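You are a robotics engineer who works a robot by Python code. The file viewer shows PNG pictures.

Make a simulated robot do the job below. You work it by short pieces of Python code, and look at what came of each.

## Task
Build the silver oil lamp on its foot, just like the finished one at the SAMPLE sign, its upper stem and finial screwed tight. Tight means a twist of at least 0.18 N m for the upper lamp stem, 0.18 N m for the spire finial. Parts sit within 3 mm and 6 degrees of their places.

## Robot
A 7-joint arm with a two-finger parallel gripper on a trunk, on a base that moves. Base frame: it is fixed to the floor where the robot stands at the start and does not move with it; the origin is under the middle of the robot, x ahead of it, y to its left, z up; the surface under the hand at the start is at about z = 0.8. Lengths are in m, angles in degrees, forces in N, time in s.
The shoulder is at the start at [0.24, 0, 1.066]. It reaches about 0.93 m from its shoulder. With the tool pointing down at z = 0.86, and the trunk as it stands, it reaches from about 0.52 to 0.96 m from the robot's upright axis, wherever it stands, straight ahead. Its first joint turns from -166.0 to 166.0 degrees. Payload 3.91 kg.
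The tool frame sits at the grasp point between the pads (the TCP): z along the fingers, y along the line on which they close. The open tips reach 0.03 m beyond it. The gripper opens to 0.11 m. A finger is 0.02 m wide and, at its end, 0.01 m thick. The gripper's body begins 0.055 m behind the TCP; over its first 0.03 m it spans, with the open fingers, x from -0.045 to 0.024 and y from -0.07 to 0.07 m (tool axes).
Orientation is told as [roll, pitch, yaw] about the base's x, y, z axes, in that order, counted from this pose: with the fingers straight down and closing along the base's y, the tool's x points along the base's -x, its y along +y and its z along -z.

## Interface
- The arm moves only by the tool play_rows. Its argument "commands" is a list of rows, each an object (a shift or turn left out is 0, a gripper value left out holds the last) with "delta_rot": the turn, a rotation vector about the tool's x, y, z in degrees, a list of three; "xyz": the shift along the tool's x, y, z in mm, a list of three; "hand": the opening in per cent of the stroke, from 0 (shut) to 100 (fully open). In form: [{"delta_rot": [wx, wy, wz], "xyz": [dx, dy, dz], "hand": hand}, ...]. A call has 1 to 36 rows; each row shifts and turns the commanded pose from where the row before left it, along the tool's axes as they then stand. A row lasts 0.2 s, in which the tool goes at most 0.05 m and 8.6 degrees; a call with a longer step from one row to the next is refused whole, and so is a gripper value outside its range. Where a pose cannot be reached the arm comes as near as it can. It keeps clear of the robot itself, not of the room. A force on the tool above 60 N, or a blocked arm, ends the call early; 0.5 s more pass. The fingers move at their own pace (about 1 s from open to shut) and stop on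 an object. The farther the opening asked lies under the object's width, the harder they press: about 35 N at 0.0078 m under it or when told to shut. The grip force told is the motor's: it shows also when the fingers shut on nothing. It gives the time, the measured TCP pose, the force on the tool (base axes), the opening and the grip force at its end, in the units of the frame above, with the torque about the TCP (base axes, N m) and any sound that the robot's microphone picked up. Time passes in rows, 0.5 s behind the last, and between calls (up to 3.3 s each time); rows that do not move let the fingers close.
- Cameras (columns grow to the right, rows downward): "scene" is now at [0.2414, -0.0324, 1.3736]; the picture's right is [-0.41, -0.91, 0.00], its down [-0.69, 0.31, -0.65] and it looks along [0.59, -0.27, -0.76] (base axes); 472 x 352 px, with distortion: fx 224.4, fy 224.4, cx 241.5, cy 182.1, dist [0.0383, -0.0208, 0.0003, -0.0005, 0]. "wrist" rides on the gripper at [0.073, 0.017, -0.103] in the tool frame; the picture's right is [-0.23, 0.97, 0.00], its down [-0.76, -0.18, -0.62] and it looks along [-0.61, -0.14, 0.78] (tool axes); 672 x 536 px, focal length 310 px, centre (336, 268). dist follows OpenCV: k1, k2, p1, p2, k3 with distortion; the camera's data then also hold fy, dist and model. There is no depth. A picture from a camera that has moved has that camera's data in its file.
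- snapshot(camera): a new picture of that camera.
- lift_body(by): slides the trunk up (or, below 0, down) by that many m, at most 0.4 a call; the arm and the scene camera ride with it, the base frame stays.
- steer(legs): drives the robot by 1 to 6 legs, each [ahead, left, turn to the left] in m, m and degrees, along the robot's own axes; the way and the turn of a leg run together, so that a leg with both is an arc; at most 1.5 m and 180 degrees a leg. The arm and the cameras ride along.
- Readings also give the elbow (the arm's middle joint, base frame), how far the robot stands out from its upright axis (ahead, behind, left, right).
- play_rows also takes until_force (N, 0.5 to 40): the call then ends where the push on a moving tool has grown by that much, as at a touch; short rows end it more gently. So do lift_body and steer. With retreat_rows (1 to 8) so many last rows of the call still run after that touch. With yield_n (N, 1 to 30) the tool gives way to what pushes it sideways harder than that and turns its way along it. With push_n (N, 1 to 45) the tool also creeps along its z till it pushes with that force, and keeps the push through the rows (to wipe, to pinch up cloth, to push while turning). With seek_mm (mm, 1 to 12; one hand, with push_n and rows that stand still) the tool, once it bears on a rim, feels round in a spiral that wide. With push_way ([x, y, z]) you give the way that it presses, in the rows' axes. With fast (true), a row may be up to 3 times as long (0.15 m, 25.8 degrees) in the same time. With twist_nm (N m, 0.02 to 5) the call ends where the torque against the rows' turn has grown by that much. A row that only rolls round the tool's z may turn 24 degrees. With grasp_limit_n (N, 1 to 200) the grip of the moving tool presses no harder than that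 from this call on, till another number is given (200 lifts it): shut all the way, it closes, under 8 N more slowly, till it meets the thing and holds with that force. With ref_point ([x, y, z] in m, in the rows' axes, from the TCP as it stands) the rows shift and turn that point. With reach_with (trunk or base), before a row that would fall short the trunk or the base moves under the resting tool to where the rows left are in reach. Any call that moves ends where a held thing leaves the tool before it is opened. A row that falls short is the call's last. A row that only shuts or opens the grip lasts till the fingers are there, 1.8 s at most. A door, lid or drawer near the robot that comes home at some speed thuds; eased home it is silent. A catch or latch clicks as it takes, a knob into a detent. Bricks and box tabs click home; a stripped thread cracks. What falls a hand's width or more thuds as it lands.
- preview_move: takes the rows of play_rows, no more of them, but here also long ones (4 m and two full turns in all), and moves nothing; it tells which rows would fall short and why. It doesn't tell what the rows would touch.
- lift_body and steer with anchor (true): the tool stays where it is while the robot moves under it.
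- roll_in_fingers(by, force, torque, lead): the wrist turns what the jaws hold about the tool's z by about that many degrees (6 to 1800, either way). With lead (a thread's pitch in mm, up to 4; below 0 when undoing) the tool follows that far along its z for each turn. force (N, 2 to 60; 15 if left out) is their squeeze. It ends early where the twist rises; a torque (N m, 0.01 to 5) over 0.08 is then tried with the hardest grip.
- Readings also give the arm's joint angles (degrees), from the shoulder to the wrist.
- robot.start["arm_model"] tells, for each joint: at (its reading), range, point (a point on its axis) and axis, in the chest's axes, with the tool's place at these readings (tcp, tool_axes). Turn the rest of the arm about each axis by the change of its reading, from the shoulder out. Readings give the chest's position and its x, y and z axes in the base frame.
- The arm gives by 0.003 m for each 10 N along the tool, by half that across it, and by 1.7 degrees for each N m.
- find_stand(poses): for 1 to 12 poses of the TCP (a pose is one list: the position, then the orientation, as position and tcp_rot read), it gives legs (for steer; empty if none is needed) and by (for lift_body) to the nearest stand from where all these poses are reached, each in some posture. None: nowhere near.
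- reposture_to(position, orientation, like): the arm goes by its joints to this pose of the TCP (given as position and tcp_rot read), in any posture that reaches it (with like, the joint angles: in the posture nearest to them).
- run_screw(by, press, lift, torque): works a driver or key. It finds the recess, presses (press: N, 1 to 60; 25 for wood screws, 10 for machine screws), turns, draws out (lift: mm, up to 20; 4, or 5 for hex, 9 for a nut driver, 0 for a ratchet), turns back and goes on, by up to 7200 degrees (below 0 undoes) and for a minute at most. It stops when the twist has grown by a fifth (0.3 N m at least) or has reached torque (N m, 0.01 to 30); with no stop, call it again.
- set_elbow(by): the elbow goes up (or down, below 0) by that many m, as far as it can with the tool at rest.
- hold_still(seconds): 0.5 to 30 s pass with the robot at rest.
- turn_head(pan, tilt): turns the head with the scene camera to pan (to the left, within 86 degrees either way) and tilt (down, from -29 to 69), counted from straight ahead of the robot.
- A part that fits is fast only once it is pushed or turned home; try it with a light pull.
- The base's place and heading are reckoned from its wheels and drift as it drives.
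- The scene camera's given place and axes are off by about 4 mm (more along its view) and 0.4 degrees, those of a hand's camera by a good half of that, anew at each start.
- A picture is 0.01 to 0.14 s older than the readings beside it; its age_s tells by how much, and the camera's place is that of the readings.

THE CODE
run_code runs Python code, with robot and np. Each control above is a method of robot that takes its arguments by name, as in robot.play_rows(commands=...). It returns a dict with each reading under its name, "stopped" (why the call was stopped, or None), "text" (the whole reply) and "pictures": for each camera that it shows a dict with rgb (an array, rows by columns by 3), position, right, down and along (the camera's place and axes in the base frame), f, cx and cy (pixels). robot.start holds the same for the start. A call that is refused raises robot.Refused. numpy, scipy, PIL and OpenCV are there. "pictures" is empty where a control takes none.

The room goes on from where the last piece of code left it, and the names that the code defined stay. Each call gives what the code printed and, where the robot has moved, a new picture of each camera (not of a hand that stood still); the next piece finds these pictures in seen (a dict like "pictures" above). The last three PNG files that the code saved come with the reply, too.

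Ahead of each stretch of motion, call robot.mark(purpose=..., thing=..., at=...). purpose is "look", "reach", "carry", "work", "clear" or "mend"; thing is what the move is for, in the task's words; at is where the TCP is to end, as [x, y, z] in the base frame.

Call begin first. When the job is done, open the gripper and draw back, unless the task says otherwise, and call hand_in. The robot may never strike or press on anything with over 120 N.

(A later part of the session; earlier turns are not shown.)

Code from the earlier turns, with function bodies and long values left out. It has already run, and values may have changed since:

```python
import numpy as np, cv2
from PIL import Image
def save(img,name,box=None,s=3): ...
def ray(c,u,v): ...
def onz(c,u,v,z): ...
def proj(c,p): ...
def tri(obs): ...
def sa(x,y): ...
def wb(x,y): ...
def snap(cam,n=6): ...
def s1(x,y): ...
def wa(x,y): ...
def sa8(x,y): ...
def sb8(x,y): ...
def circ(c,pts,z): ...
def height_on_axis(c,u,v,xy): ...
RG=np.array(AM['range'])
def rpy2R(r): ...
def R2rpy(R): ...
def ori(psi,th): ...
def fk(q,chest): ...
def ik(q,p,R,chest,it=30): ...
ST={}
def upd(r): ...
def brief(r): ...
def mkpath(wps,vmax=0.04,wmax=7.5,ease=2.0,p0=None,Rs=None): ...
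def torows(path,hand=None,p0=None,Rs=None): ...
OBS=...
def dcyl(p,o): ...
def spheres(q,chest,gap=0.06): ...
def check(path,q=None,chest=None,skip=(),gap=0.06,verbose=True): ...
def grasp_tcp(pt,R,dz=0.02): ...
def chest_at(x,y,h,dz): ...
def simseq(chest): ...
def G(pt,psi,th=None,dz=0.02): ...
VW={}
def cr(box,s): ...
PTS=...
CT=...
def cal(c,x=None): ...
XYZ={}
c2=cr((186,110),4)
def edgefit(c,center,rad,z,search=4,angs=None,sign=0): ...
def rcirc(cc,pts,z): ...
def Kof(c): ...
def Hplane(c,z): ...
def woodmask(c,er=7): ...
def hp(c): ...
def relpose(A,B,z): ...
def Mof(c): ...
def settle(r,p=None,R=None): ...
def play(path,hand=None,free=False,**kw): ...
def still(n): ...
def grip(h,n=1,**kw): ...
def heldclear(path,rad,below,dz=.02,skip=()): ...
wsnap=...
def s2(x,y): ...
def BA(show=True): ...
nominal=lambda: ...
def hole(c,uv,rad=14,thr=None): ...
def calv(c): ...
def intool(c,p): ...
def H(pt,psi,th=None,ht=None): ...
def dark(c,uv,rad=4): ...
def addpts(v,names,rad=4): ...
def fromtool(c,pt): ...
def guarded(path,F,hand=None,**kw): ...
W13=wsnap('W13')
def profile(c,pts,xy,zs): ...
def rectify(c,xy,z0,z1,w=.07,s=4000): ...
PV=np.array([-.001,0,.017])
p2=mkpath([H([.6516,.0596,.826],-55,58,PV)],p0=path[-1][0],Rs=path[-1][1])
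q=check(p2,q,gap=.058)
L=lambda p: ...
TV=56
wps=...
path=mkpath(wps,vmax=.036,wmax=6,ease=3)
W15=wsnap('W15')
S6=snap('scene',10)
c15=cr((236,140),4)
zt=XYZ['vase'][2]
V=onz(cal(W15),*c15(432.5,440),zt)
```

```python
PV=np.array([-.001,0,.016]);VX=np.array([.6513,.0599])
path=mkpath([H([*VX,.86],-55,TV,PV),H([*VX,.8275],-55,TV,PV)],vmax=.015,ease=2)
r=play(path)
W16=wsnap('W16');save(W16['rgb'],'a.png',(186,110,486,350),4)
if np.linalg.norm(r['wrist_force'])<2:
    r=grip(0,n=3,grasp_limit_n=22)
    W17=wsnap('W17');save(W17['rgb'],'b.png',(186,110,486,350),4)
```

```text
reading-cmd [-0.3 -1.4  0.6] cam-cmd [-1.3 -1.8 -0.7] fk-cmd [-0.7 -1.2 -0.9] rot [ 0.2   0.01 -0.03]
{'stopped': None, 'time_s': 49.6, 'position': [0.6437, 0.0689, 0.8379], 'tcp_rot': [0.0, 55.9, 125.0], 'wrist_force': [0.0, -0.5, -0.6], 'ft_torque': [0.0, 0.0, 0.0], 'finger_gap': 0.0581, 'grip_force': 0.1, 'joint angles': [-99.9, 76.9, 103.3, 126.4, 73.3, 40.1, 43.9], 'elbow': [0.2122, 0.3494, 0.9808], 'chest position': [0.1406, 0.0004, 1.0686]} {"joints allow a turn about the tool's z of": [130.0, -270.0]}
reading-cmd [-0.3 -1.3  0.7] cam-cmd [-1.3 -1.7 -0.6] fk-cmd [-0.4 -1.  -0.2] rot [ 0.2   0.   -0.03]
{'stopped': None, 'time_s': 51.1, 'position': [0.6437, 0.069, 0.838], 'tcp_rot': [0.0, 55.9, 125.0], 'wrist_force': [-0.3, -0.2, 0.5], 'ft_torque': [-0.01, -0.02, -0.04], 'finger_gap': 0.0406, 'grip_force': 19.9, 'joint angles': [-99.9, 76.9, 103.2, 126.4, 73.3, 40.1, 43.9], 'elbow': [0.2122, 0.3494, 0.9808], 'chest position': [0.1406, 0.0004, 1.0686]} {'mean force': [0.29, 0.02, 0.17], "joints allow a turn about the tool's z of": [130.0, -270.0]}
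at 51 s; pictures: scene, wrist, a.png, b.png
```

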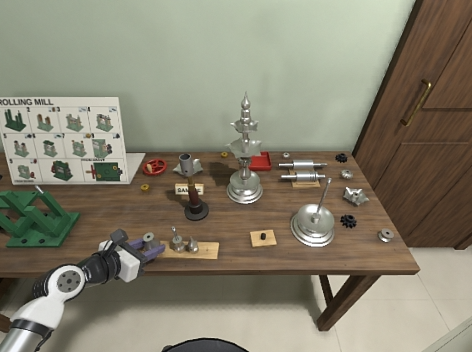

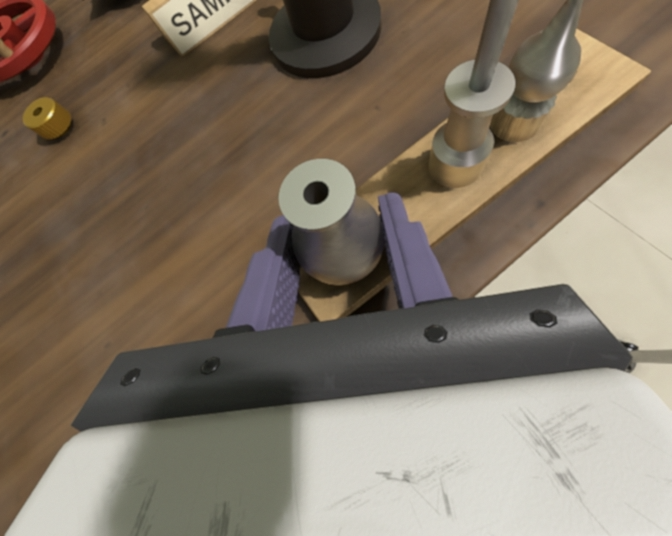

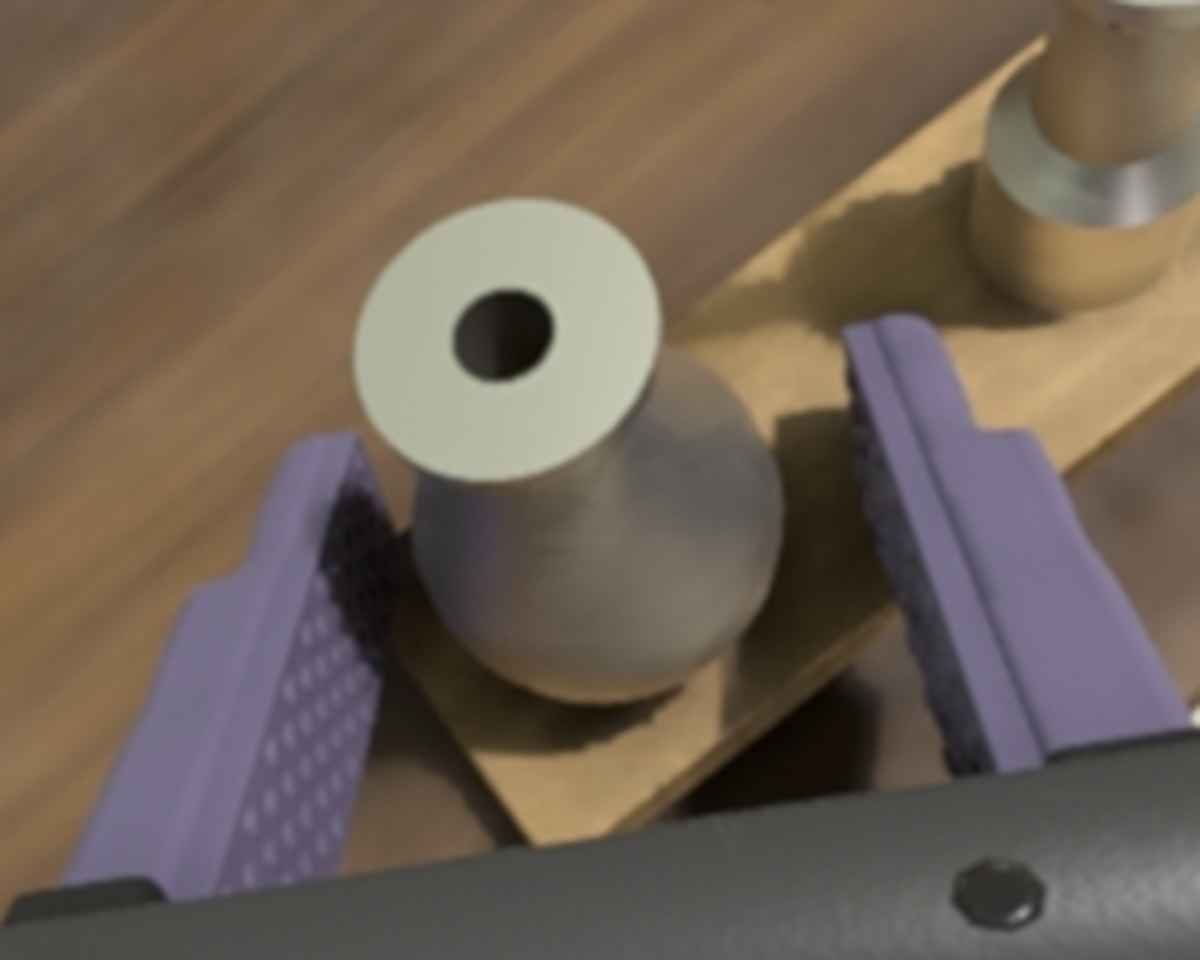

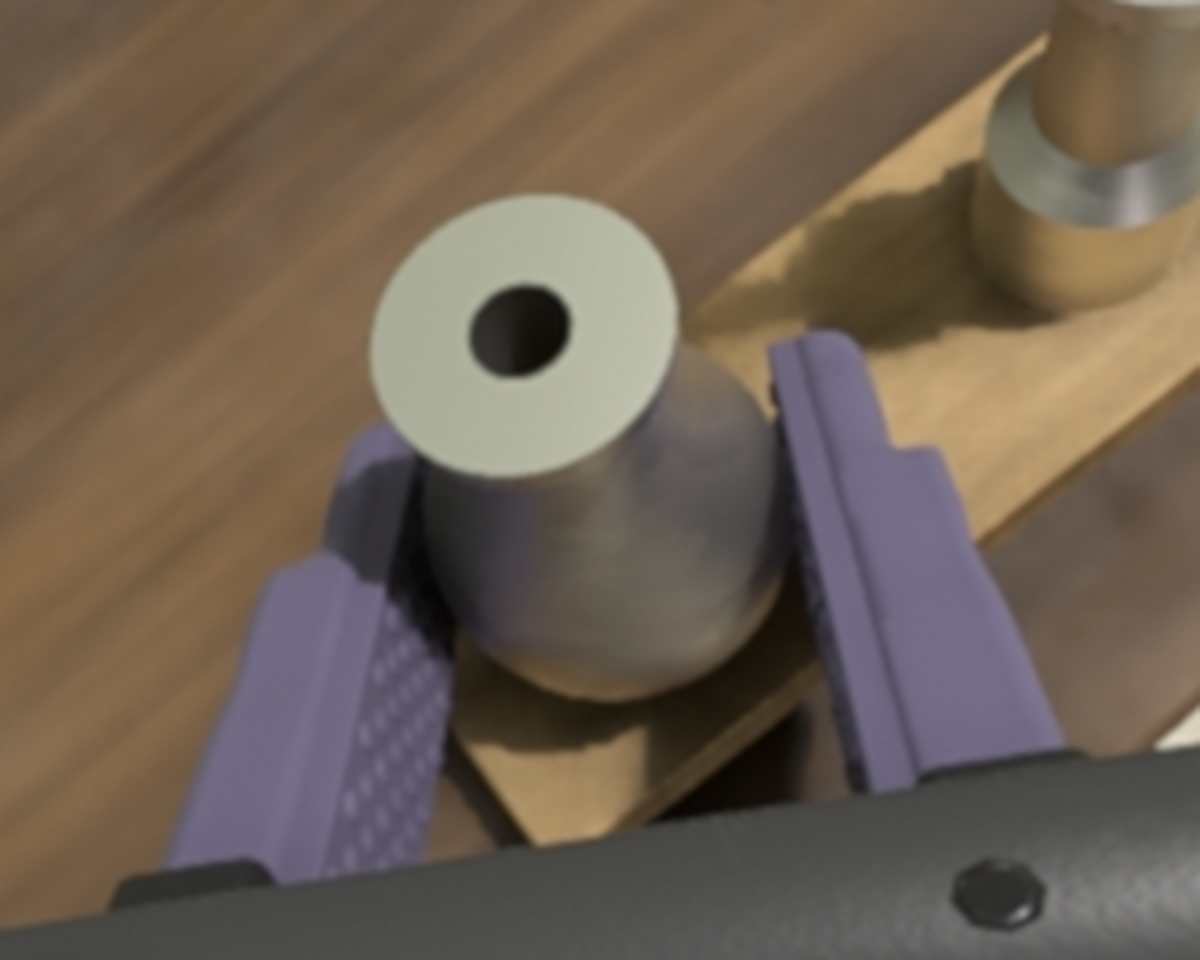

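```python
UP_T=ST['Re'].T@[0,0,1.];print(hole(W16,c2(503,335),18),hole(W17,c2(520,331),18))
robot.mark(purpose="carry",thing="vase-shaped lower stem of the lamp",at=L(H([.534,-.394,.88],-88,TV,PV)[0]))
path=mkpath([(ST['p']+[0,0,.03],ST['R'])],vmax=.012)
r=play(path)
W18=wsnap('W18');print(hole(W18,c2(520,331),18));save(W18['rgb'],'a.png',(186,110,486,350),4)
```

```text
(array([311.4169, 193.4018]), np.float64(24.224698102871386)) (array([315.5767, 192.3502]), np.float64(24.32706047304185))
reading-cmd [-0.2 -0.8  0.7] cam-cmd [ 0.3 -1.1  2. ] fk-cmd [-0.4 -0.9 -0.3] rot [0.23 0.05 0.04]
{'stopped': None, 'time_s': 52.4, 'position': [0.6438, 0.0695, 0.868], 'tcp_rot': [-0.1, 55.8, 125.0], 'wrist_force': [0.1, -0.1, -0.5], 'ft_torque': [0.02, 0.02, 0.01], 'finger_gap': 0.0406, 'grip_force': 19.9, 'joint angles': [-99.7, 79.3, 99.5, 127.9, 71.2, 41.2, 41.3], 'elbow': [0.2146, 0.3536, 0.9954], 'chest position': [0.1406, 0.0004, 1.0686]} {"joints allow a turn about the tool's z of": [130.0, -210.0]}
(array([315.5723, 192.3553]), np.float64(24.361672022161166))
at 52 s; pictures: scene, wrist, a.png
```

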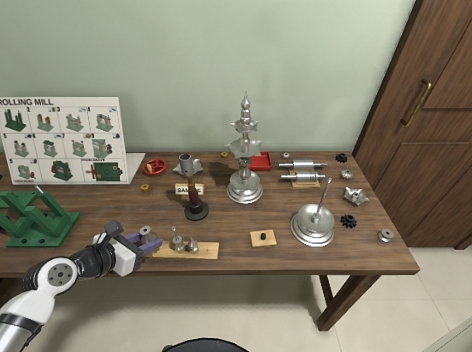

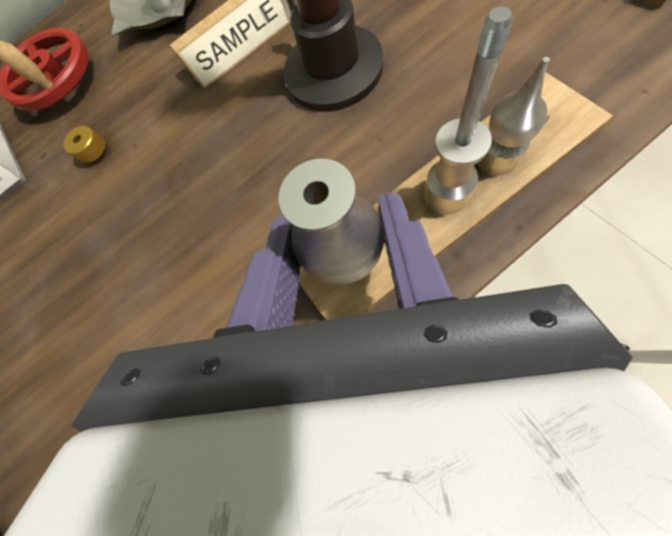

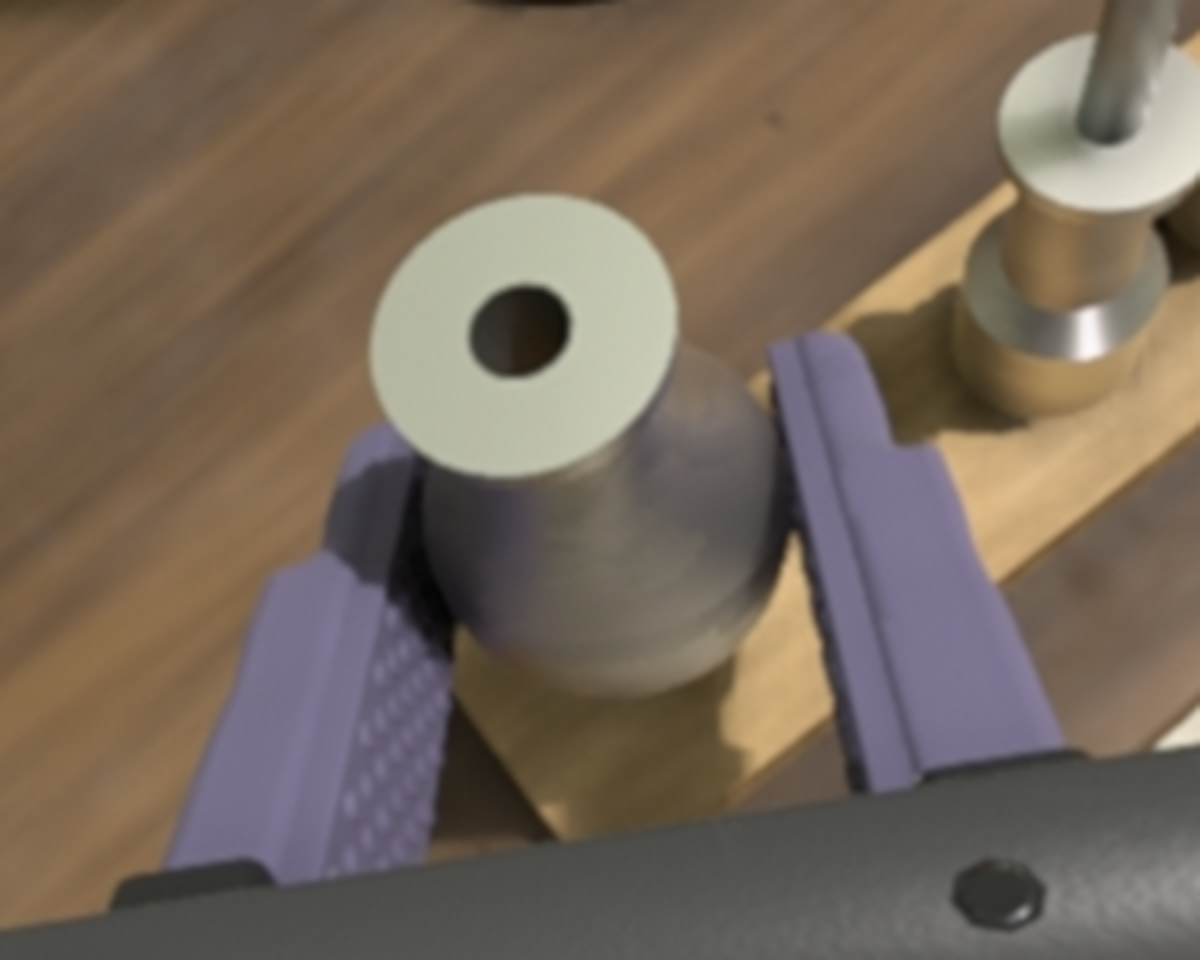

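```python
def part_in_tool(uv,ref):
    """point on the pixel's ray at the same height (along UP_T) as ref, in the tool frame"""
    o,d=ray(cal(CT),*uv);return o+d*np.dot(ref-o,UP_T)/np.dot(d,UP_T)
top=part_in_tool((315.57,192.35),intool(W17,[.6515,.0598,.870]));Vb=top-UP_T*.060;print(top*1e3,Vb*1e3)
bul=rcirc(cal(W18),[c2(*p) for p in [(700,352),(760,410),(790,520),(760,610),(700,670),(620,697),(530,680),(460,630)]],.8565);print(bul,intool(W18,[*bul[:2],.8565])*1e3,(top-UP_T*.0435)*1e3)
wps=[H([*VX,.89],-55,TV,PV),H([.635,.02,.99],-62,TV,PV),H([.59,-.15,1.05],-78,TV,PV),H([.536,-.305,1.04],-88,TV,PV)]
path=mkpath(wps,vmax=.03,wmax=5,ease=4)
q=check(path,gap=.041,skip=('vase',));heldclear(path,.022,.02,.016,skip=('vase',))
t=robot.preview_move(commands=torows(path))['text'];print(t)
if t.startswith('every'):
    r=play(path);OBS.pop('vase')
    W19=wsnap('W19');print(hole(W19,c2(520,331),18));save(W19['rgb'],'a.png',(260,90,400,270),6);print(proj(cal(W19),[.534,-.3945,1.009]))
```

```text
[33.9971 -0.1065 -8.1195] [-15.6497   0.011   25.5729]
[0.6526 0.0591 0.0219] [-1.6234 -0.8244 17.7448] [-1.9968 -0.0213 16.3075]
rows 20 ikerr 0.0001 q [-51. 114.  80. 137.  63.  23.   4.] elbow [0.4752 0.231  1.2191] [((0.021, 'finger', 3), 'stem'), ((0.064, 'finger', 0), 'finial'), ((0.071, 'finger', 9), 'torch'), ((0.076, 'finger', 19), 'rod')]
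held [((0.029, 4), 'stem'), ((0.063, 19), 'rod'), ((0.078, 3), 'finial'), ((0.085, 8), 'torch')]
every row is in reach
reading-cmd [-1.9 -2.8 -1. ] cam-cmd [ 0.8 -1.4 -0.6] fk-cmd [-0.3 -1.7 -1.8] rot [ 0.31 -0.07  0.3 ]
{'stopped': None, 'time_s': 56.9, 'position': [0.5337, -0.2951, 1.0488], 'tcp_rot': [-0.1, 55.7, 92.2], 'wrist_force': [-0.2, 0.3, -1.3], 'ft_torque': [0.02, -0.02, -0.01], 'finger_gap': 0.0406, 'grip_force': 20.2, 'joint angles': [-49.5, 110.5, 79.2, 137.3, 69.3, 26.3, -1.2], 'elbow': [0.4849, 0.2337, 1.1989], 'chest position': [0.1408, 0.0004, 1.0681]} {"joints allow a turn about the tool's z of": [180.0, -190.0]}
(array([315.5784, 192.288 ]), np.float64(24.3463647540403))
[[337.6699 128.4862]]
at 57 s; pictures: scene, wrist, a.png
```

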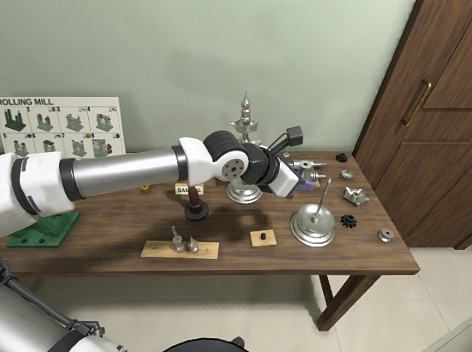

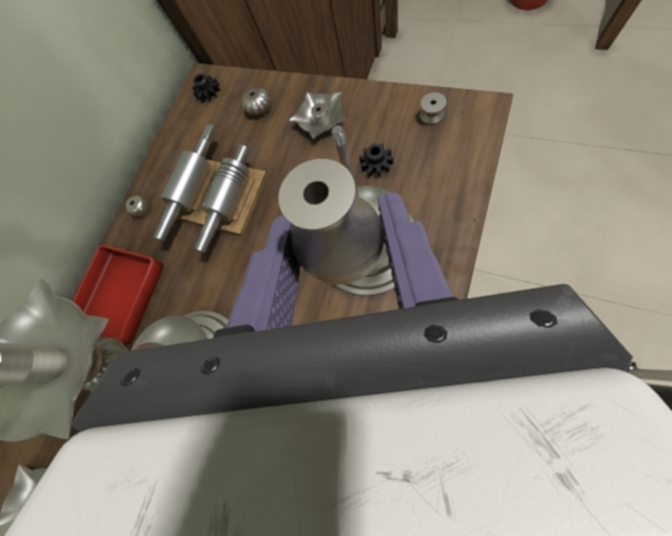

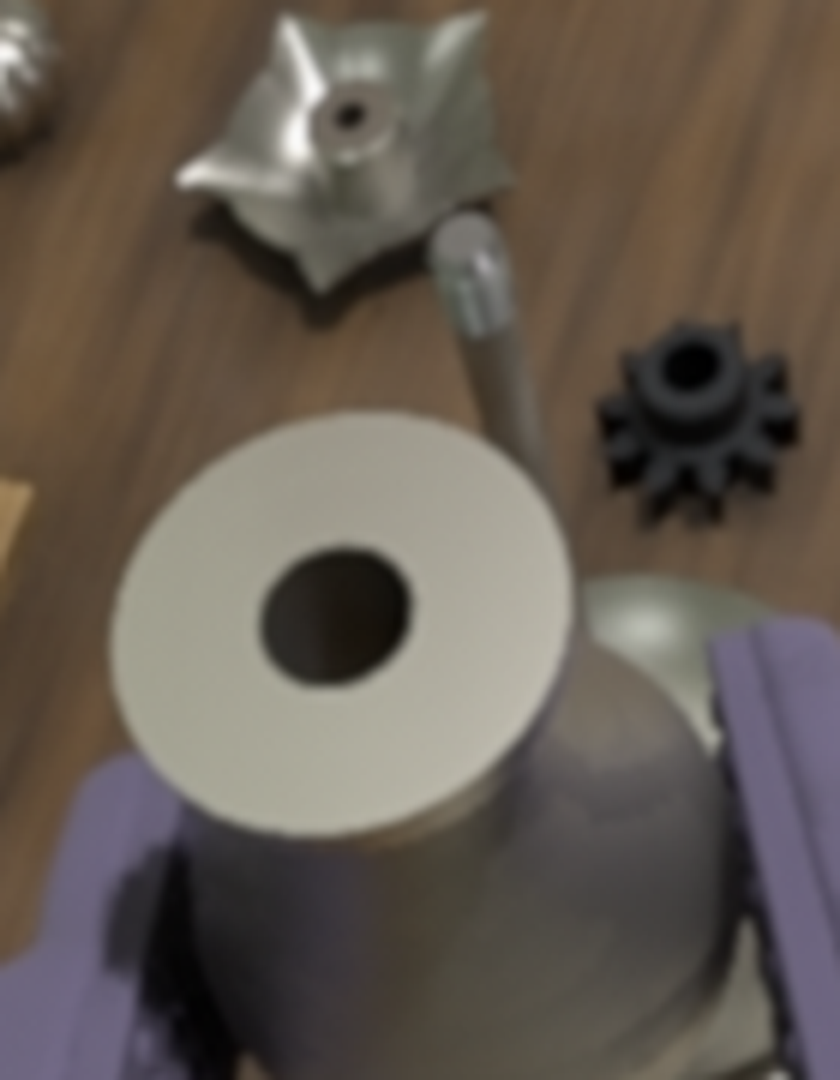

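```python
print(onz(cal(W19),336.8,129.2,1.009))
ROD=np.array([.5343,-.3933,1.009]);Vb=Vb+np.array([.0002,-.0002,.0003])
path=mkpath([H([ROD[0],-.36,1.023],-88,TV,Vb),H([*ROD[:2],1.016],-88,TV+.1,Vb)],vmax=.018,wmax=4)
r=play(path)
path=[H([*ROD[:2],z],-88,TV+.1,Vb) for z in np.arange(1.0145,.9965,-.0015)]
r=guarded(path,3)
print('bottom',ST['p']+ST['R']@Vb)
W20=wsnap('W20');print(hole(W20,c2(520,331),18))
```

```text
[ 0.5346 -0.3941  1.009 ]
reading-cmd [ 0.7 -2.3  0.4] cam-cmd [ 0.6 -2.5  0.5] fk-cmd [ 0.4 -1.8 -0.6] rot [ 0.36 -0.17  0.25]
{'stopped': None, 'time_s': 58.7, 'position': [0.5344, -0.3828, 1.0437], 'tcp_rot': [-0.2, 55.7, 92.2], 'wrist_force': [-0.4, -0.4, -1.0], 'ft_torque': [0.01, -0.02, 0.04], 'finger_gap': 0.0406, 'grip_force': 20.4, 'joint angles': [-31.4, 109.7, 83.1, 129.9, 89.4, 28.6, -22.7], 'elbow': [0.5463, 0.1449, 1.1943], 'chest position': [0.1403, 0.0007, 1.0677]} {"joints allow a turn about the tool's z of": [190.0, -150.0]}
reading-cmd [ 1.  -1.4  0.4] cam-cmd [ 0.1 -1.1  0.2] fk-cmd [ 0.2 -0.9 -0.1] rot [ 0.38 -0.14  0.15]
{'stopped': None, 'time_s': 61.6, 'position': [0.5347, -0.3819, 1.0257], 'tcp_rot': [-0.1, 55.7, 92.2], 'wrist_force': [0.7, -0.2, -1.5], 'ft_torque': [0.0, 0.0, 0.0], 'finger_gap': 0.0406, 'grip_force': 20.5, 'joint angles': [-31.1, 108.7, 85.6, 130.7, 93.5, 27.4, -24.8], 'elbow': [0.5464, 0.1467, 1.1859], 'chest position': [0.1403, 0.0007, 1.0677]} {"joints allow a turn about the tool's z of": [190.0, -150.0]}
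bottom [ 0.5343 -0.3933  0.998 ]
(array([315.5781, 192.3027]), np.float64(24.355521895675388))
at 62 s; pictures: scene, wrist
```

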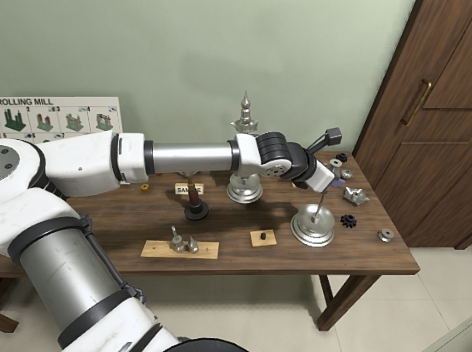

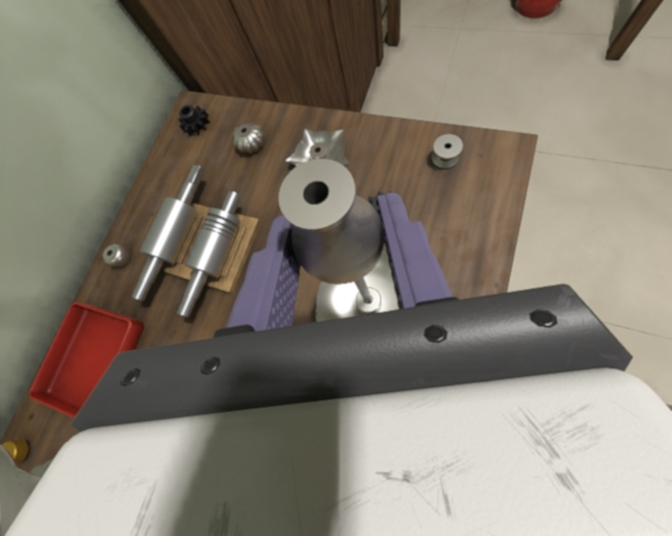

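```python
zs=list(np.arange(.994,.870,-.005))+list(np.arange(.869,.855,-.0015))
path=[H([*ROD[:2],z],-88,TV+.2,Vb) for z in zs];check(path,gap=.041)
r=guarded(path,6)
print('bottom',ST['p']+ST['R']@Vb)
W21=wsnap('W21');S5=snap('scene',8);save(S5['rgb'],'a.png',(250,130,400,280),6)
```

```text
rows 35 ikerr 0.0001 q [-29.  90. 103. 131. 125.  28. -33.] elbow [0.573  0.1426 1.063 ] [((0.007, 'finger', 34), 'dish'), ((0.011, 'finger', 34), 'rod'), ((0.04, 'finger', 34), 'foot'), ((0.058, 'elbow', 34), 'stem')]
pose from readings [ 0.5337 -0.3816  0.8887] [ 0.5349 -0.3821  0.8898]
{'stopped': "stopped in row 33: the force on the tool changed by as much as was asked; the commanded pose now lies on the row's line, as far along as the tool got", 'time_s': 68.7, 'position': [0.5337, -0.3816, 0.8887], 'tcp_rot': [-0.1, 56.4, 92.3], 'wrist_force': [0.1, -0.4, 1.1], 'ft_torque': [0.01, 0.0, 0.02], 'finger_gap': 0.0406, 'grip_force': 20.5, 'joint angles': [-28.6, 90.9, 101.9, 131.2, 125.3, 27.9, -33.8], 'elbow': [0.5734, 0.1434, 1.068], 'chest position': [0.1402, 0.0007, 1.0682]} {"joints allow a turn about the tool's z of": [250.0, -180.0], 'stopped in row 33': "the force on the tool changed by as much as was asked; the commanded pose now lies on the row's line, as far along as the tool got"}
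bottom [ 0.5343 -0.3933  0.862 ]
at 69 s; pictures: scene, wrist, a.png
```

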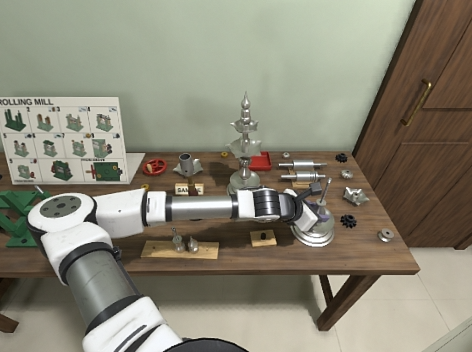

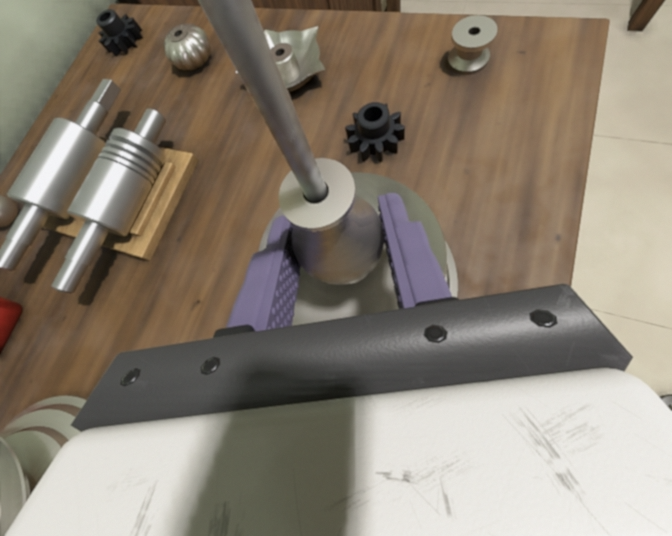

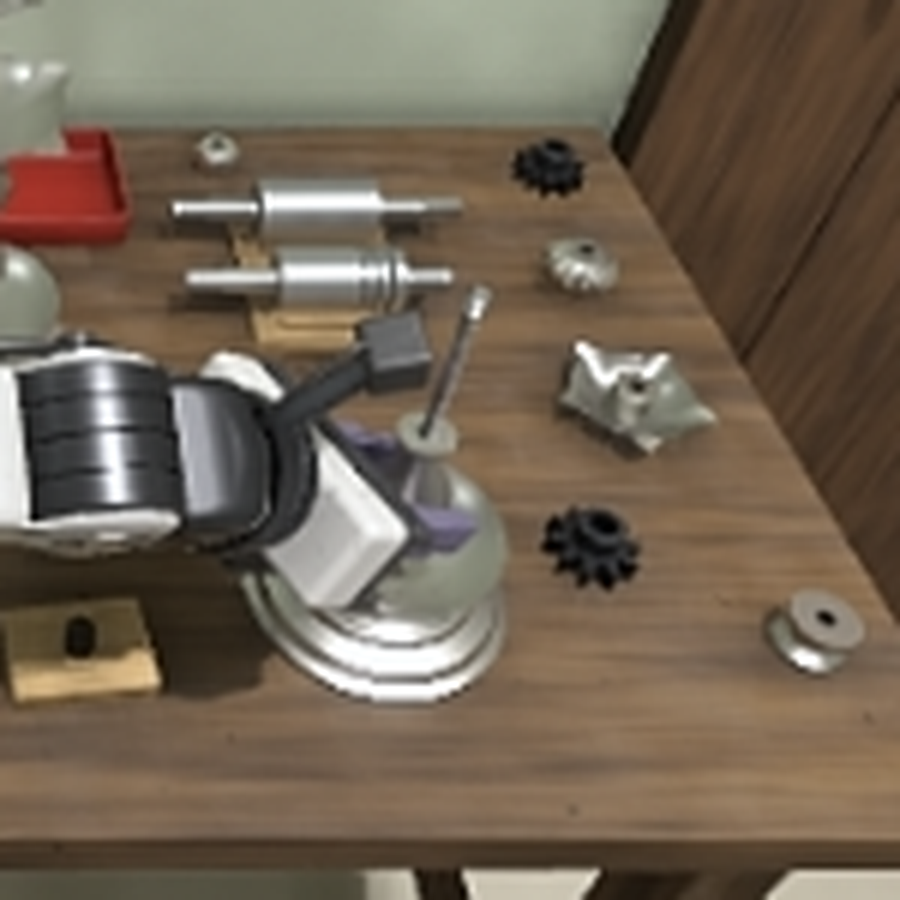

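```python
OBS['rod']=(.534,-.394,.004,1.01);OBS['vaseon']=(.534,-.394,.022,.922)
OBS['torch']=(.741,-.086,.02,1.027);OBS['sample']=(.768,-.272,.014,1.158)
OBS['roll1']=(.79,-.53,.035,.85);OBS['roll2']=(.72,-.50,.035,.85)
def swivel(q,p,R,chest,dz):
    q=np.array(q,float);z0=fk(q,chest)[2][3][2]
    for k in range(200):
        pp,RR,pts,axs=fk(q,chest)
        if (pts[3][2]-z0)/dz>=1: break
        J=np.r_[np.cross(axs,pp-pts).T,axs.T];n=np.linalg.svd(J)[2][-1]
        s=np.sign((fk(q+n,chest)[2][3][2]-pts[3][2])*dz);q2,e=ik(q+s*n*1.5,p,R,chest)
        if np.min(np.minimum(q2-RG[:,0],RG[:,1]-q2))<3: break
        q=q2
    return q
ret=mkpath([H([.535,-.36,.90],-88,TV,PV),H([.54,-.31,.985],-88,TV,PV)]);qr=check(ret,gap=.055)
def simseq2(x,y,h,dz,se=0):
    chest=chest_at(x,y,h,dz);q=qr;p,R=fk(q,chest)[:2];keep=dict(OBS)
    def go(name,wps,skip=()):
        nonlocal q,p,R
        path=mkpath(wps,p0=p,Rs=R);print(name,end=' ');q=check(path,q,chest,skip,gap=.04);p,R=path[-1]
    F=np.array([0.534,-0.394,0]);LS=('rod','vaseon','dish','foot')
    go('rib',[G([.62,-.63,1.05],-80,20),G([.678,-.655,.92],-70,0),G([.678,-.655,.81],-70,0)])
    if se: q=swivel(q,p,R,chest,se)
    go('lamp',[G([.678,-.655,.9],-70,0),G([.57,-.47,1.04],-70,0),G(F+[0,0,1.04],-70,0),G(F+[0,0,.94],-70,0)],LS)
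    go('spool',[G(F+[0,0,1.04],-70,0),G([.44,-.55,1.0],-80,0),G([.424,-.572,.81],-90,0)])
    go('lamp',[G([.44,-.55,1.0],-80,0),G(F+[0,0,1.04],-70,0),G(F+[0,0,.96],-70,0)],LS)
    go('big',[G(F+[0,0,1.06],-70,0),G([.66,-.13,1.09],-30,5),G([.9,-.11,1.05],0,15),G([.962,-.116,.9],0,15),G([.962,-.116,.81],0,15)])
    go('lamp',[G([.962,-.116,.9],0,15),G([.9,-.11,1.07],0,15),G([.66,-.13,1.1],-50,15),G(F+[0,0,1.06],-120,15),G(F+[0,0,.99],-120,15)],LS)
    go('stem',[G(F+[0,0,1.05],-110,10),G([.62,-.15,1.02],-60,0),G([.619,-.009,.97],-20,0),G([.619,-.009,.845],-20,0)],('stem',))
    go('lamp',[G([.619,-.009,.97],-20,0),G([.62,-.15,1.06],-40,0),G(F+[0,0,1.07],-70,0),G(F+[0,0,1.03],-70,0)],LS+('stem',))
    OBS['rod']=(.534,-.394,.01,1.102);OBS['bb']=(.534,-.394,.065,1.0);LS+=('bb',)
    go('small',[G(F+[0,0,1.14],-70,0),G([.575,-.59,1.1],-70,0),G([.579,-.604,.81],-70,0)])
    go('lamp',[G([.575,-.59,1.1],-70,0),G(F+[0,0,1.14],-70,0),G(F+[0,0,1.06],-70,0)],LS)
    go('bead',[G(F+[0,0,1.14],-70,0),G([.68,-.52,1.1],-40,10),G([.86,-.515,.95],20,20),G([.873,-.508,.81],20,20)])
    go('lamp',[G([.86,-.515,.95],20,20),G([.68,-.52,1.12],-40,20),G(F+[0,0,1.14],-100,20),G(F+[0,0,1.08],-100,20)],LS)
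    OBS.clear();OBS.update(keep)
for st in [(.081,-.072,-24,.09,0),(.081,-.072,-24,.09,.1)]:
    print('---',st);simseq2(*st)
```

```text
rows 6 ikerr 0.0000 q [-47. 115.  92. 138.  74.  14.  -1.] elbow [0.4891 0.2135 1.2218] [((-0.0, 'finger', 0), 'vaseon'), ((0.018, 'finger', 0), 'dish'), ((0.018, 'finger', 0), 'rod'), ((0.051, 'finger', 0), 'foot')]
--- (0.081, -0.072, -24, 0.09, 0)
rib rows 15 ikerr 0.0000 q [  4. 105. 136.  71.  55.  55. -11.] elbow [ 0.6019 -0.3571  1.2255] [((0.063, 'body', 14), 'roll1'), ((0.067, 'body', 14), 'roll2'), ((0.11, 'upper', 14), 'sample'), ((0.12, 'body', 0), 'rod')]
lamp rows 16 ikerr 0.0000 q [-46. 124. 103. 138.  74.  57. -38.] elbow [ 0.5951 -0.0896  1.3507] [((0.072, 'body', 0), 'roll1'), ((0.076, 'body', 0), 'roll2'), ((0.113, 'upper', 0), 'sample'), ((0.116, 'body', 15), 'sample_bb')]
spool rows 14 ikerr 0.0000 q [ 10. 119. 135. 117.  76.  39. -42.] elbow [ 0.5563 -0.3755  1.3084] [((0.01, 'finger', 1), 'rod'), ((0.02, 'finger', 0), 'vaseon'), ((0.089, 'finger', 0), 'dish'), ((0.101, 'body', 13), 'foot')]
lamp rows 14 ikerr 0.0000 q [-48. 124.  98. 138.  71.  60. -36.] elbow [ 0.5904 -0.0786  1.3529] [((0.122, 'body', 13), 'sample_bb'), ((0.133, 'body', 13), 'sample_sb'), ((0.163, 'elbow', 13), 'sample'), ((0.185, 'finger', 13), 'roll2')]
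big rows 25 ikerr 0.0000 q [-56. 103. 131.  73.  72.  44. -34.] elbow [ 0.6152 -0.0007  1.2126] [((0.01, 'finger', 1), 'rod'), ((0.04, 'finger', 0), 'vaseon'), ((0.043, 'fore', 24), 'torch'), ((0.066, 'body', 13), 'sample')]
lamp rows 27 ikerr 0.0000 q [-62. 123.  93. 139.  60.  51.  29.] elbow [ 0.56   -0.013   1.3541] [((0.052, 'fore', 0), 'torch'), ((0.072, 'body', 9), 'sample'), ((0.074, 'finger', 10), 'sample_sb'), ((0.081, 'body', 3), 'sample_bb')]
stem rows 20 ikerr 0.0000 q [-98. 123. 128. 130.  83.  42. -21.] elbow [0.4114 0.1257 1.3339] [((-0.012, 'finger', 19), 'finial'), ((0.01, 'finger', 0), 'rod'), ((0.011, 'cam', 17), 'torch'), ((0.066, 'body', 7), 'sample_sb')]
lamp rows 17 ikerr 0.0000 q [-54. 124.  84. 135.  61.  70. -32.] elbow [ 0.5741 -0.0505  1.3611] [((-0.012, 'finger', 0), 'finial'), ((0.011, 'cam', 0), 'torch'), ((0.071, 'cam', 8), 'sample'), ((0.095, 'finger', 10), 'sample_sb')]
small rows 17 ikerr 0.0001 q [ -0. 112. 134.  97.  66.  47. -32.] elbow [ 0.6042 -0.33    1.2699] [((0.004, 'finger', 1), 'rod'), ((0.032, 'finger', 0), 'bb'), ((0.07, 'body', 16), 'roll2'), ((0.11, 'finger', 0), 'vaseon')]
lamp rows 17 ikerr 0.0000 q [-56. 124.  79. 134.  58.  75. -31.] elbow [ 0.5692 -0.0425  1.3629] [((0.078, 'body', 0), 'roll2'), ((0.123, 'body', 0), 'roll1'), ((0.125, 'upper', 0), 'sample'), ((0.151, 'elbow', 0), 'sample_sb')]
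bead rows 21 ikerr 0.0000 q [ -9. 105. 142.  69.  74.  52. -98.] elbow [ 0.6364 -0.2846  1.2252] [((0.004, 'finger', 0), 'rod'), ((0.015, 'body', 20), 'roll1'), ((0.027, 'elbow', 20), 'sample'), ((0.038, 'body', 20), 'roll2')]
lamp rows 24 ikerr 0.0000 q [-73. 120.  72. 139.  54.  58.  10.] elbow [0.5267 0.0386 1.3473] [((0.028, 'finger', 0), 'roll1'), ((0.029, 'elbow', 0), 'sample'), ((0.047, 'body', 0), 'roll2'), ((0.059, 'elbow', 0), 'sample_sb')]
--- (0.081, -0.072, -24, 0.09, 0.1)
rib rows 15 ikerr 0.0000 q [  4. 105. 136.  71.  55.  55. -11.] elbow [ 0.6019 -0.3571  1.2255] [((0.063, 'body', 14), 'roll1'), ((0.067, 'body', 14), 'roll2'), ((0.11, 'upper', 14), 'sample'), ((0.12, 'body', 0), 'rod')]
lamp rows 16 ikerr 0.0000 q [-46. 124. 103. 138.  74.  57. -38.] elbow [ 0.5951 -0.0896  1.3507] [((0.072, 'body', 0), 'roll1'), ((0.076, 'body', 0), 'roll2'), ((0.116, 'body', 15), 'sample_bb'), ((0.133, 'body', 15), 'sample_sb')]
spool rows 14 ikerr 0.0000 q [ 10. 119. 135. 117.  76.  39. -42.] elbow [ 0.5563 -0.3755  1.3084] [((0.01, 'finger', 1), 'rod'), ((0.02, 'finger', 0), 'vaseon'), ((0.089, 'finger', 0), 'dish'), ((0.101, 'body', 13), 'foot')]
lamp rows 14 ikerr 0.0000 q [-48. 124.  98. 138.  71.  60. -36.] elbow [ 0.5904 -0.0786  1.3529] [((0.122, 'body', 13), 'sample_bb'), ((0.133, 'body', 13), 'sample_sb'), ((0.163, 'elbow', 13), 'sample'), ((0.185, 'finger', 13), 'roll2')]
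big rows 25 ikerr 0.0000 q [-56. 103. 131.  73.  72.  44. -34.] elbow [ 0.6152 -0.0007  1.2126] [((0.01, 'finger', 1), 'rod'), ((0.04, 'finger', 0), 'vaseon'), ((0.043, 'fore', 24), 'torch'), ((0.066, 'body', 13), 'sample')]
lamp rows 27 ikerr 0.0000 q [-62. 123.  93. 139.  60.  51.  29.] elbow [ 0.56   -0.013   1.3541] [((0.052, 'fore', 0), 'torch'), ((0.072, 'body', 9), 'sample'), ((0.074, 'finger', 10), 'sample_sb'), ((0.081, 'body', 3), 'sample_bb')]
stem rows 20 ikerr 0.0000 q [-98. 123. 128. 130.  83.  42. -21.] elbow [0.4114 0.1257 1.3339] [((-0.012, 'finger', 19), 'finial'), ((0.01, 'finger', 0), 'rod'), ((0.011, 'cam', 17), 'torch'), ((0.066, 'body', 7), 'sample_sb')]
lamp rows 17 ikerr 0.0000 q [-54. 124.  84. 135.  61.  70. -32.] elbow [ 0.5741 -0.0505  1.3611] [((-0.012, 'finger', 0), 'finial'), ((0.011, 'cam', 0), 'torch'), ((0.071, 'cam', 8), 'sample'), ((0.095, 'finger', 10), 'sample_sb')]
small rows 17 ikerr 0.0001 q [ -0. 112. 134.  97.  66.  47. -32.] elbow [ 0.6042 -0.33    1.2699] [((0.004, 'finger', 1), 'rod'), ((0.032, 'finger', 0), 'bb'), ((0.07, 'body', 16), 'roll2'), ((0.11, 'finger', 0), 'vaseon')]
lamp rows 17 ikerr 0.0000 q [-56. 124.  79. 134.  58.  75. -31.] elbow [ 0.5692 -0.0425  1.3629] [((0.078, 'body', 0), 'roll2'), ((0.123, 'body', 0), 'roll1'), ((0.125, 'upper', 0), 'sample'), ((0.151, 'elbow', 0), 'sample_sb')]
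bead rows 21 ikerr 0.0000 q [ -9. 105. 142.  69.  74.  52. -98.] elbow [ 0.6364 -0.2846  1.2252] [((0.004, 'finger', 0), 'rod'), ((0.015, 'body', 20), 'roll1'), ((0.027, 'elbow', 20), 'sample'), ((0.038, 'body', 20), 'roll2')]
lamp rows 24 ikerr 0.0000 q [-73. 120.  72. 139.  54.  58.  10.] elbow [0.5267 0.0386 1.3473] [((0.028, 'finger', 0), 'roll1'), ((0.029, 'elbow', 0), 'sample'), ((0.047, 'body', 0), 'roll2'), ((0.059, 'elbow', 0), 'sample_sb')]
at 69 s; pictures: none, as the robot has not moved
```

```python
robot.mark(purpose="clear",thing="vase-shaped lower stem of the lamp",at=L(ret[-1][0]))
r=grip(50)
ret=mkpath([H([.534,-.36,.90],-88,TV,PV),H([.54,-.31,.985],-88,TV-10,PV)],vmax=.03)
r=play(ret,hand={1:56})
robot.mark(purpose="reach",thing="ribbed ball of the lamp",at=[.678,-.655,.827])
r=robot.lift_body(by=.093);settle(r)
if ST['p'][2]>1.075:
    r=robot.steer(legs=[[.090,-.060,-24]]);settle(r);print(r['robot x, y, heading'],r['trunk travel left (down, up)'])
    W22=wsnap('W22');S7=snap('scene',10);VW['S7']=S7;save(S7['rgb'],'a.png',None,3)
```

```text
reading-cmd [-0.1 -1.3 -0.6] cam-cmd [ 1.2 -1.6  0.6] fk-cmd [-0.3 -1.4  1.4] rot [-0.04 -0.09  0.3 ]
{'stopped': None, 'time_s': 69.5, 'position': [0.5336, -0.3817, 0.8887], 'tcp_rot': [-0.1, 56.4, 92.3], 'wrist_force': [-0.7, 0.7, 0.0], 'ft_torque': [0.05, -0.02, 0.0], 'finger_gap': 0.0547, 'grip_force': 0.0, 'joint angles': [-28.6, 90.9, 101.9, 131.2, 125.3, 27.9, -33.8], 'elbow': [0.5734, 0.1434, 1.068], 'chest position': [0.1404, -0.0002, 1.0697]} {'mean force': [-0.02, -0.11, -0.08], "joints allow a turn about the tool's z of": [250.0, -180.0]}
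reading-cmd [-0.6 -0.4  0.2] cam-cmd [-0.3 -0.3  0.3] fk-cmd [ 0.3 -0.5  1.1] rot [ 0.11 -0.22  0.25]
{'stopped': None, 'time_s': 71.3, 'position': [0.539, -0.2996, 0.997], 'tcp_rot': [-0.2, 45.9, 92.1], 'wrist_force': [-1.2, 0.7, -0.6], 'ft_torque': [0.0, 0.01, 0.01], 'finger_gap': 0.0616, 'grip_force': 0.0, 'joint angles': [-43.0, 109.5, 84.6, 135.5, 77.9, 34.1, -7.3], 'elbow': [0.5125, 0.2061, 1.1904], 'chest position': [0.1404, -0.0002, 1.07]} {"joints allow a turn about the tool's z of": [180.0, -170.0]}
pose from readings [ 0.5394 -0.2985  1.0881] [ 0.5395 -0.2994  1.0883]
{'stopped': None, 'time_s': 73.0, 'position': [0.5394, -0.2985, 1.0881], 'tcp_rot': [-0.2, 46.0, 92.1], 'wrist_force': [-0.7, -0.7, 0.1], 'ft_torque': [-0.02, -0.01, 0.03], 'finger_gap': 0.0616, 'grip_force': 0.0, 'joint angles': [-43.0, 109.3, 84.7, 135.5, 78.1, 34.1, -7.3], 'elbow': [0.5126, 0.2065, 1.2839], 'chest position': [0.1389, 0.0006, 1.1617]} {}
pose from readings [ 0.4545 -0.5652  1.0882] [ 0.456  -0.566   1.0897]
{'stopped': None, 'time_s': 74.9, 'position': [0.4545, -0.5652, 1.0882], 'tcp_rot': [-0.1, 46.0, 68.9], 'wrist_force': [0.8, 0.5, 0.0], 'ft_torque': [-0.03, 0.03, -0.01], 'finger_gap': 0.0616, 'grip_force': 0.1, 'joint angles': [-43.0, 109.3, 84.7, 135.5, 78.1, 34.2, -7.3], 'elbow': [0.6266, -0.0899, 1.2851], 'chest position': [0.2047, -0.134, 1.1622]} {}
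[0.0759, -0.0802, -22.9] [-0.677, 0.005]
at 75 s; pictures: scene, wrist, a.png
```

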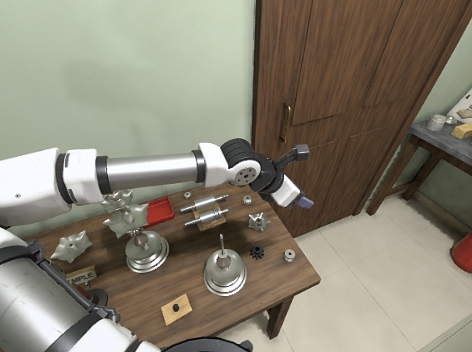

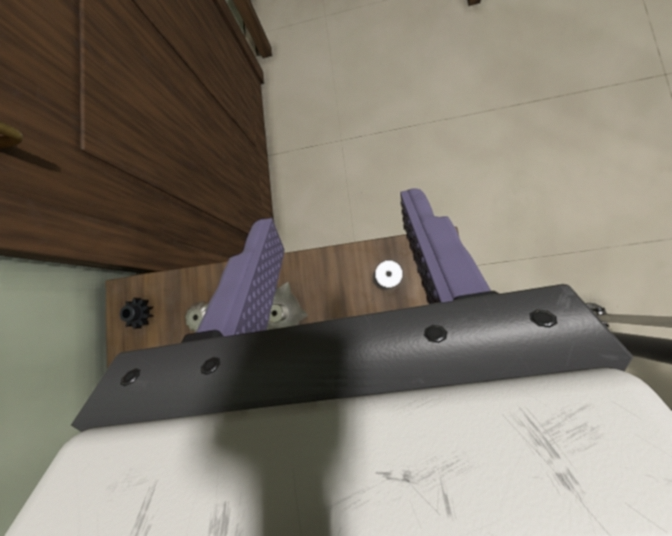

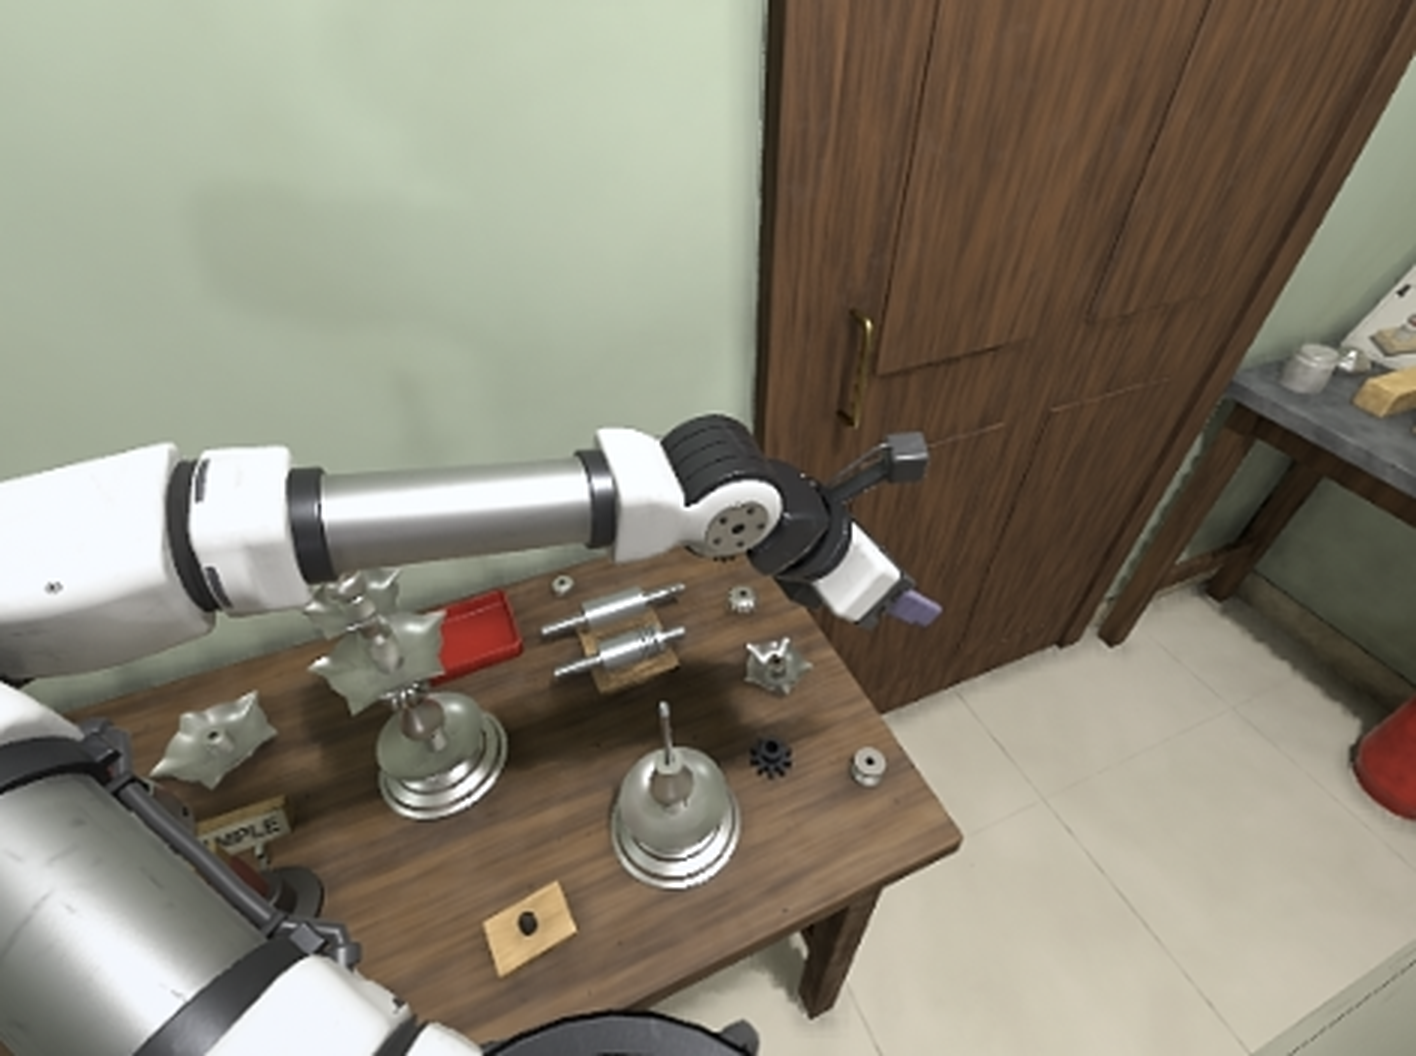

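```python
obs=[]
for v,names,rad in (('S7',['rib','sbowl','spool','bead','bbowl'],2.2),('W22',['rib','sbowl','spool'],3.5)):
    for n in names:
        uv=proj(cal(VW[v]),XYZ[n])[0];d=dark(VW[v],uv,rad);print(v,n,np.round(uv,1),np.round(np.array(d)-uv,1),(onz(cal(VW[v]),*d,XYZ[n][2])-XYZ[n])*1e3);obs.append((v,n,d))
print((proj(cal(S7),[XYZ[n] for n in ['rib','sbowl','spool','bead','bbowl','rod','corner']])+.5)*3)
Image.fromarray(np.hstack([rectify(cal(c),XYZ[n][:2],.77,.86,.035,5000) for c,n in ((W21,'rib'),(W13,'rib'),(W21,'spool'),(W13,'bead'))])).save('a.png')
```

```text
S7 rib [248.3 197.7] [-1.  -0.3] [3.8686 1.2703 0.    ]
S7 sbowl [259.2 220.5] [-0.9 -0.6] [3.9197 0.1385 0.    ]
S7 spool [290.6 254. ] [-1.1 -0.6] [3.7879 0.734  0.    ]
S7 bead [187.6 193.6] [-0.8 -0. ] [2.3476 2.1751 0.    ]
S7 bbowl [ 71.8 243.9] [-1.3  0.6] [0.543  3.5792 0.    ]
W22 rib [196.7 314.6] [-1.7  2.4] [3.7653 1.5714 0.    ]
W22 sbowl [276.  311.2] [-2.1  1.6] [3.595  0.3386 0.    ]
W22 spool [390.4 271.5] [-2.   1.9] [3.4262 0.7665 0.    ]
[[746.4144 594.5302]
 [779.1373 662.8671]
 [873.3499 763.5311]
 [564.1822 582.4133]
 [216.7965 733.1076]
 [666.092  707.1581]
 [967.5058 839.8628]]
at 75 s; pictures: a.png
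```

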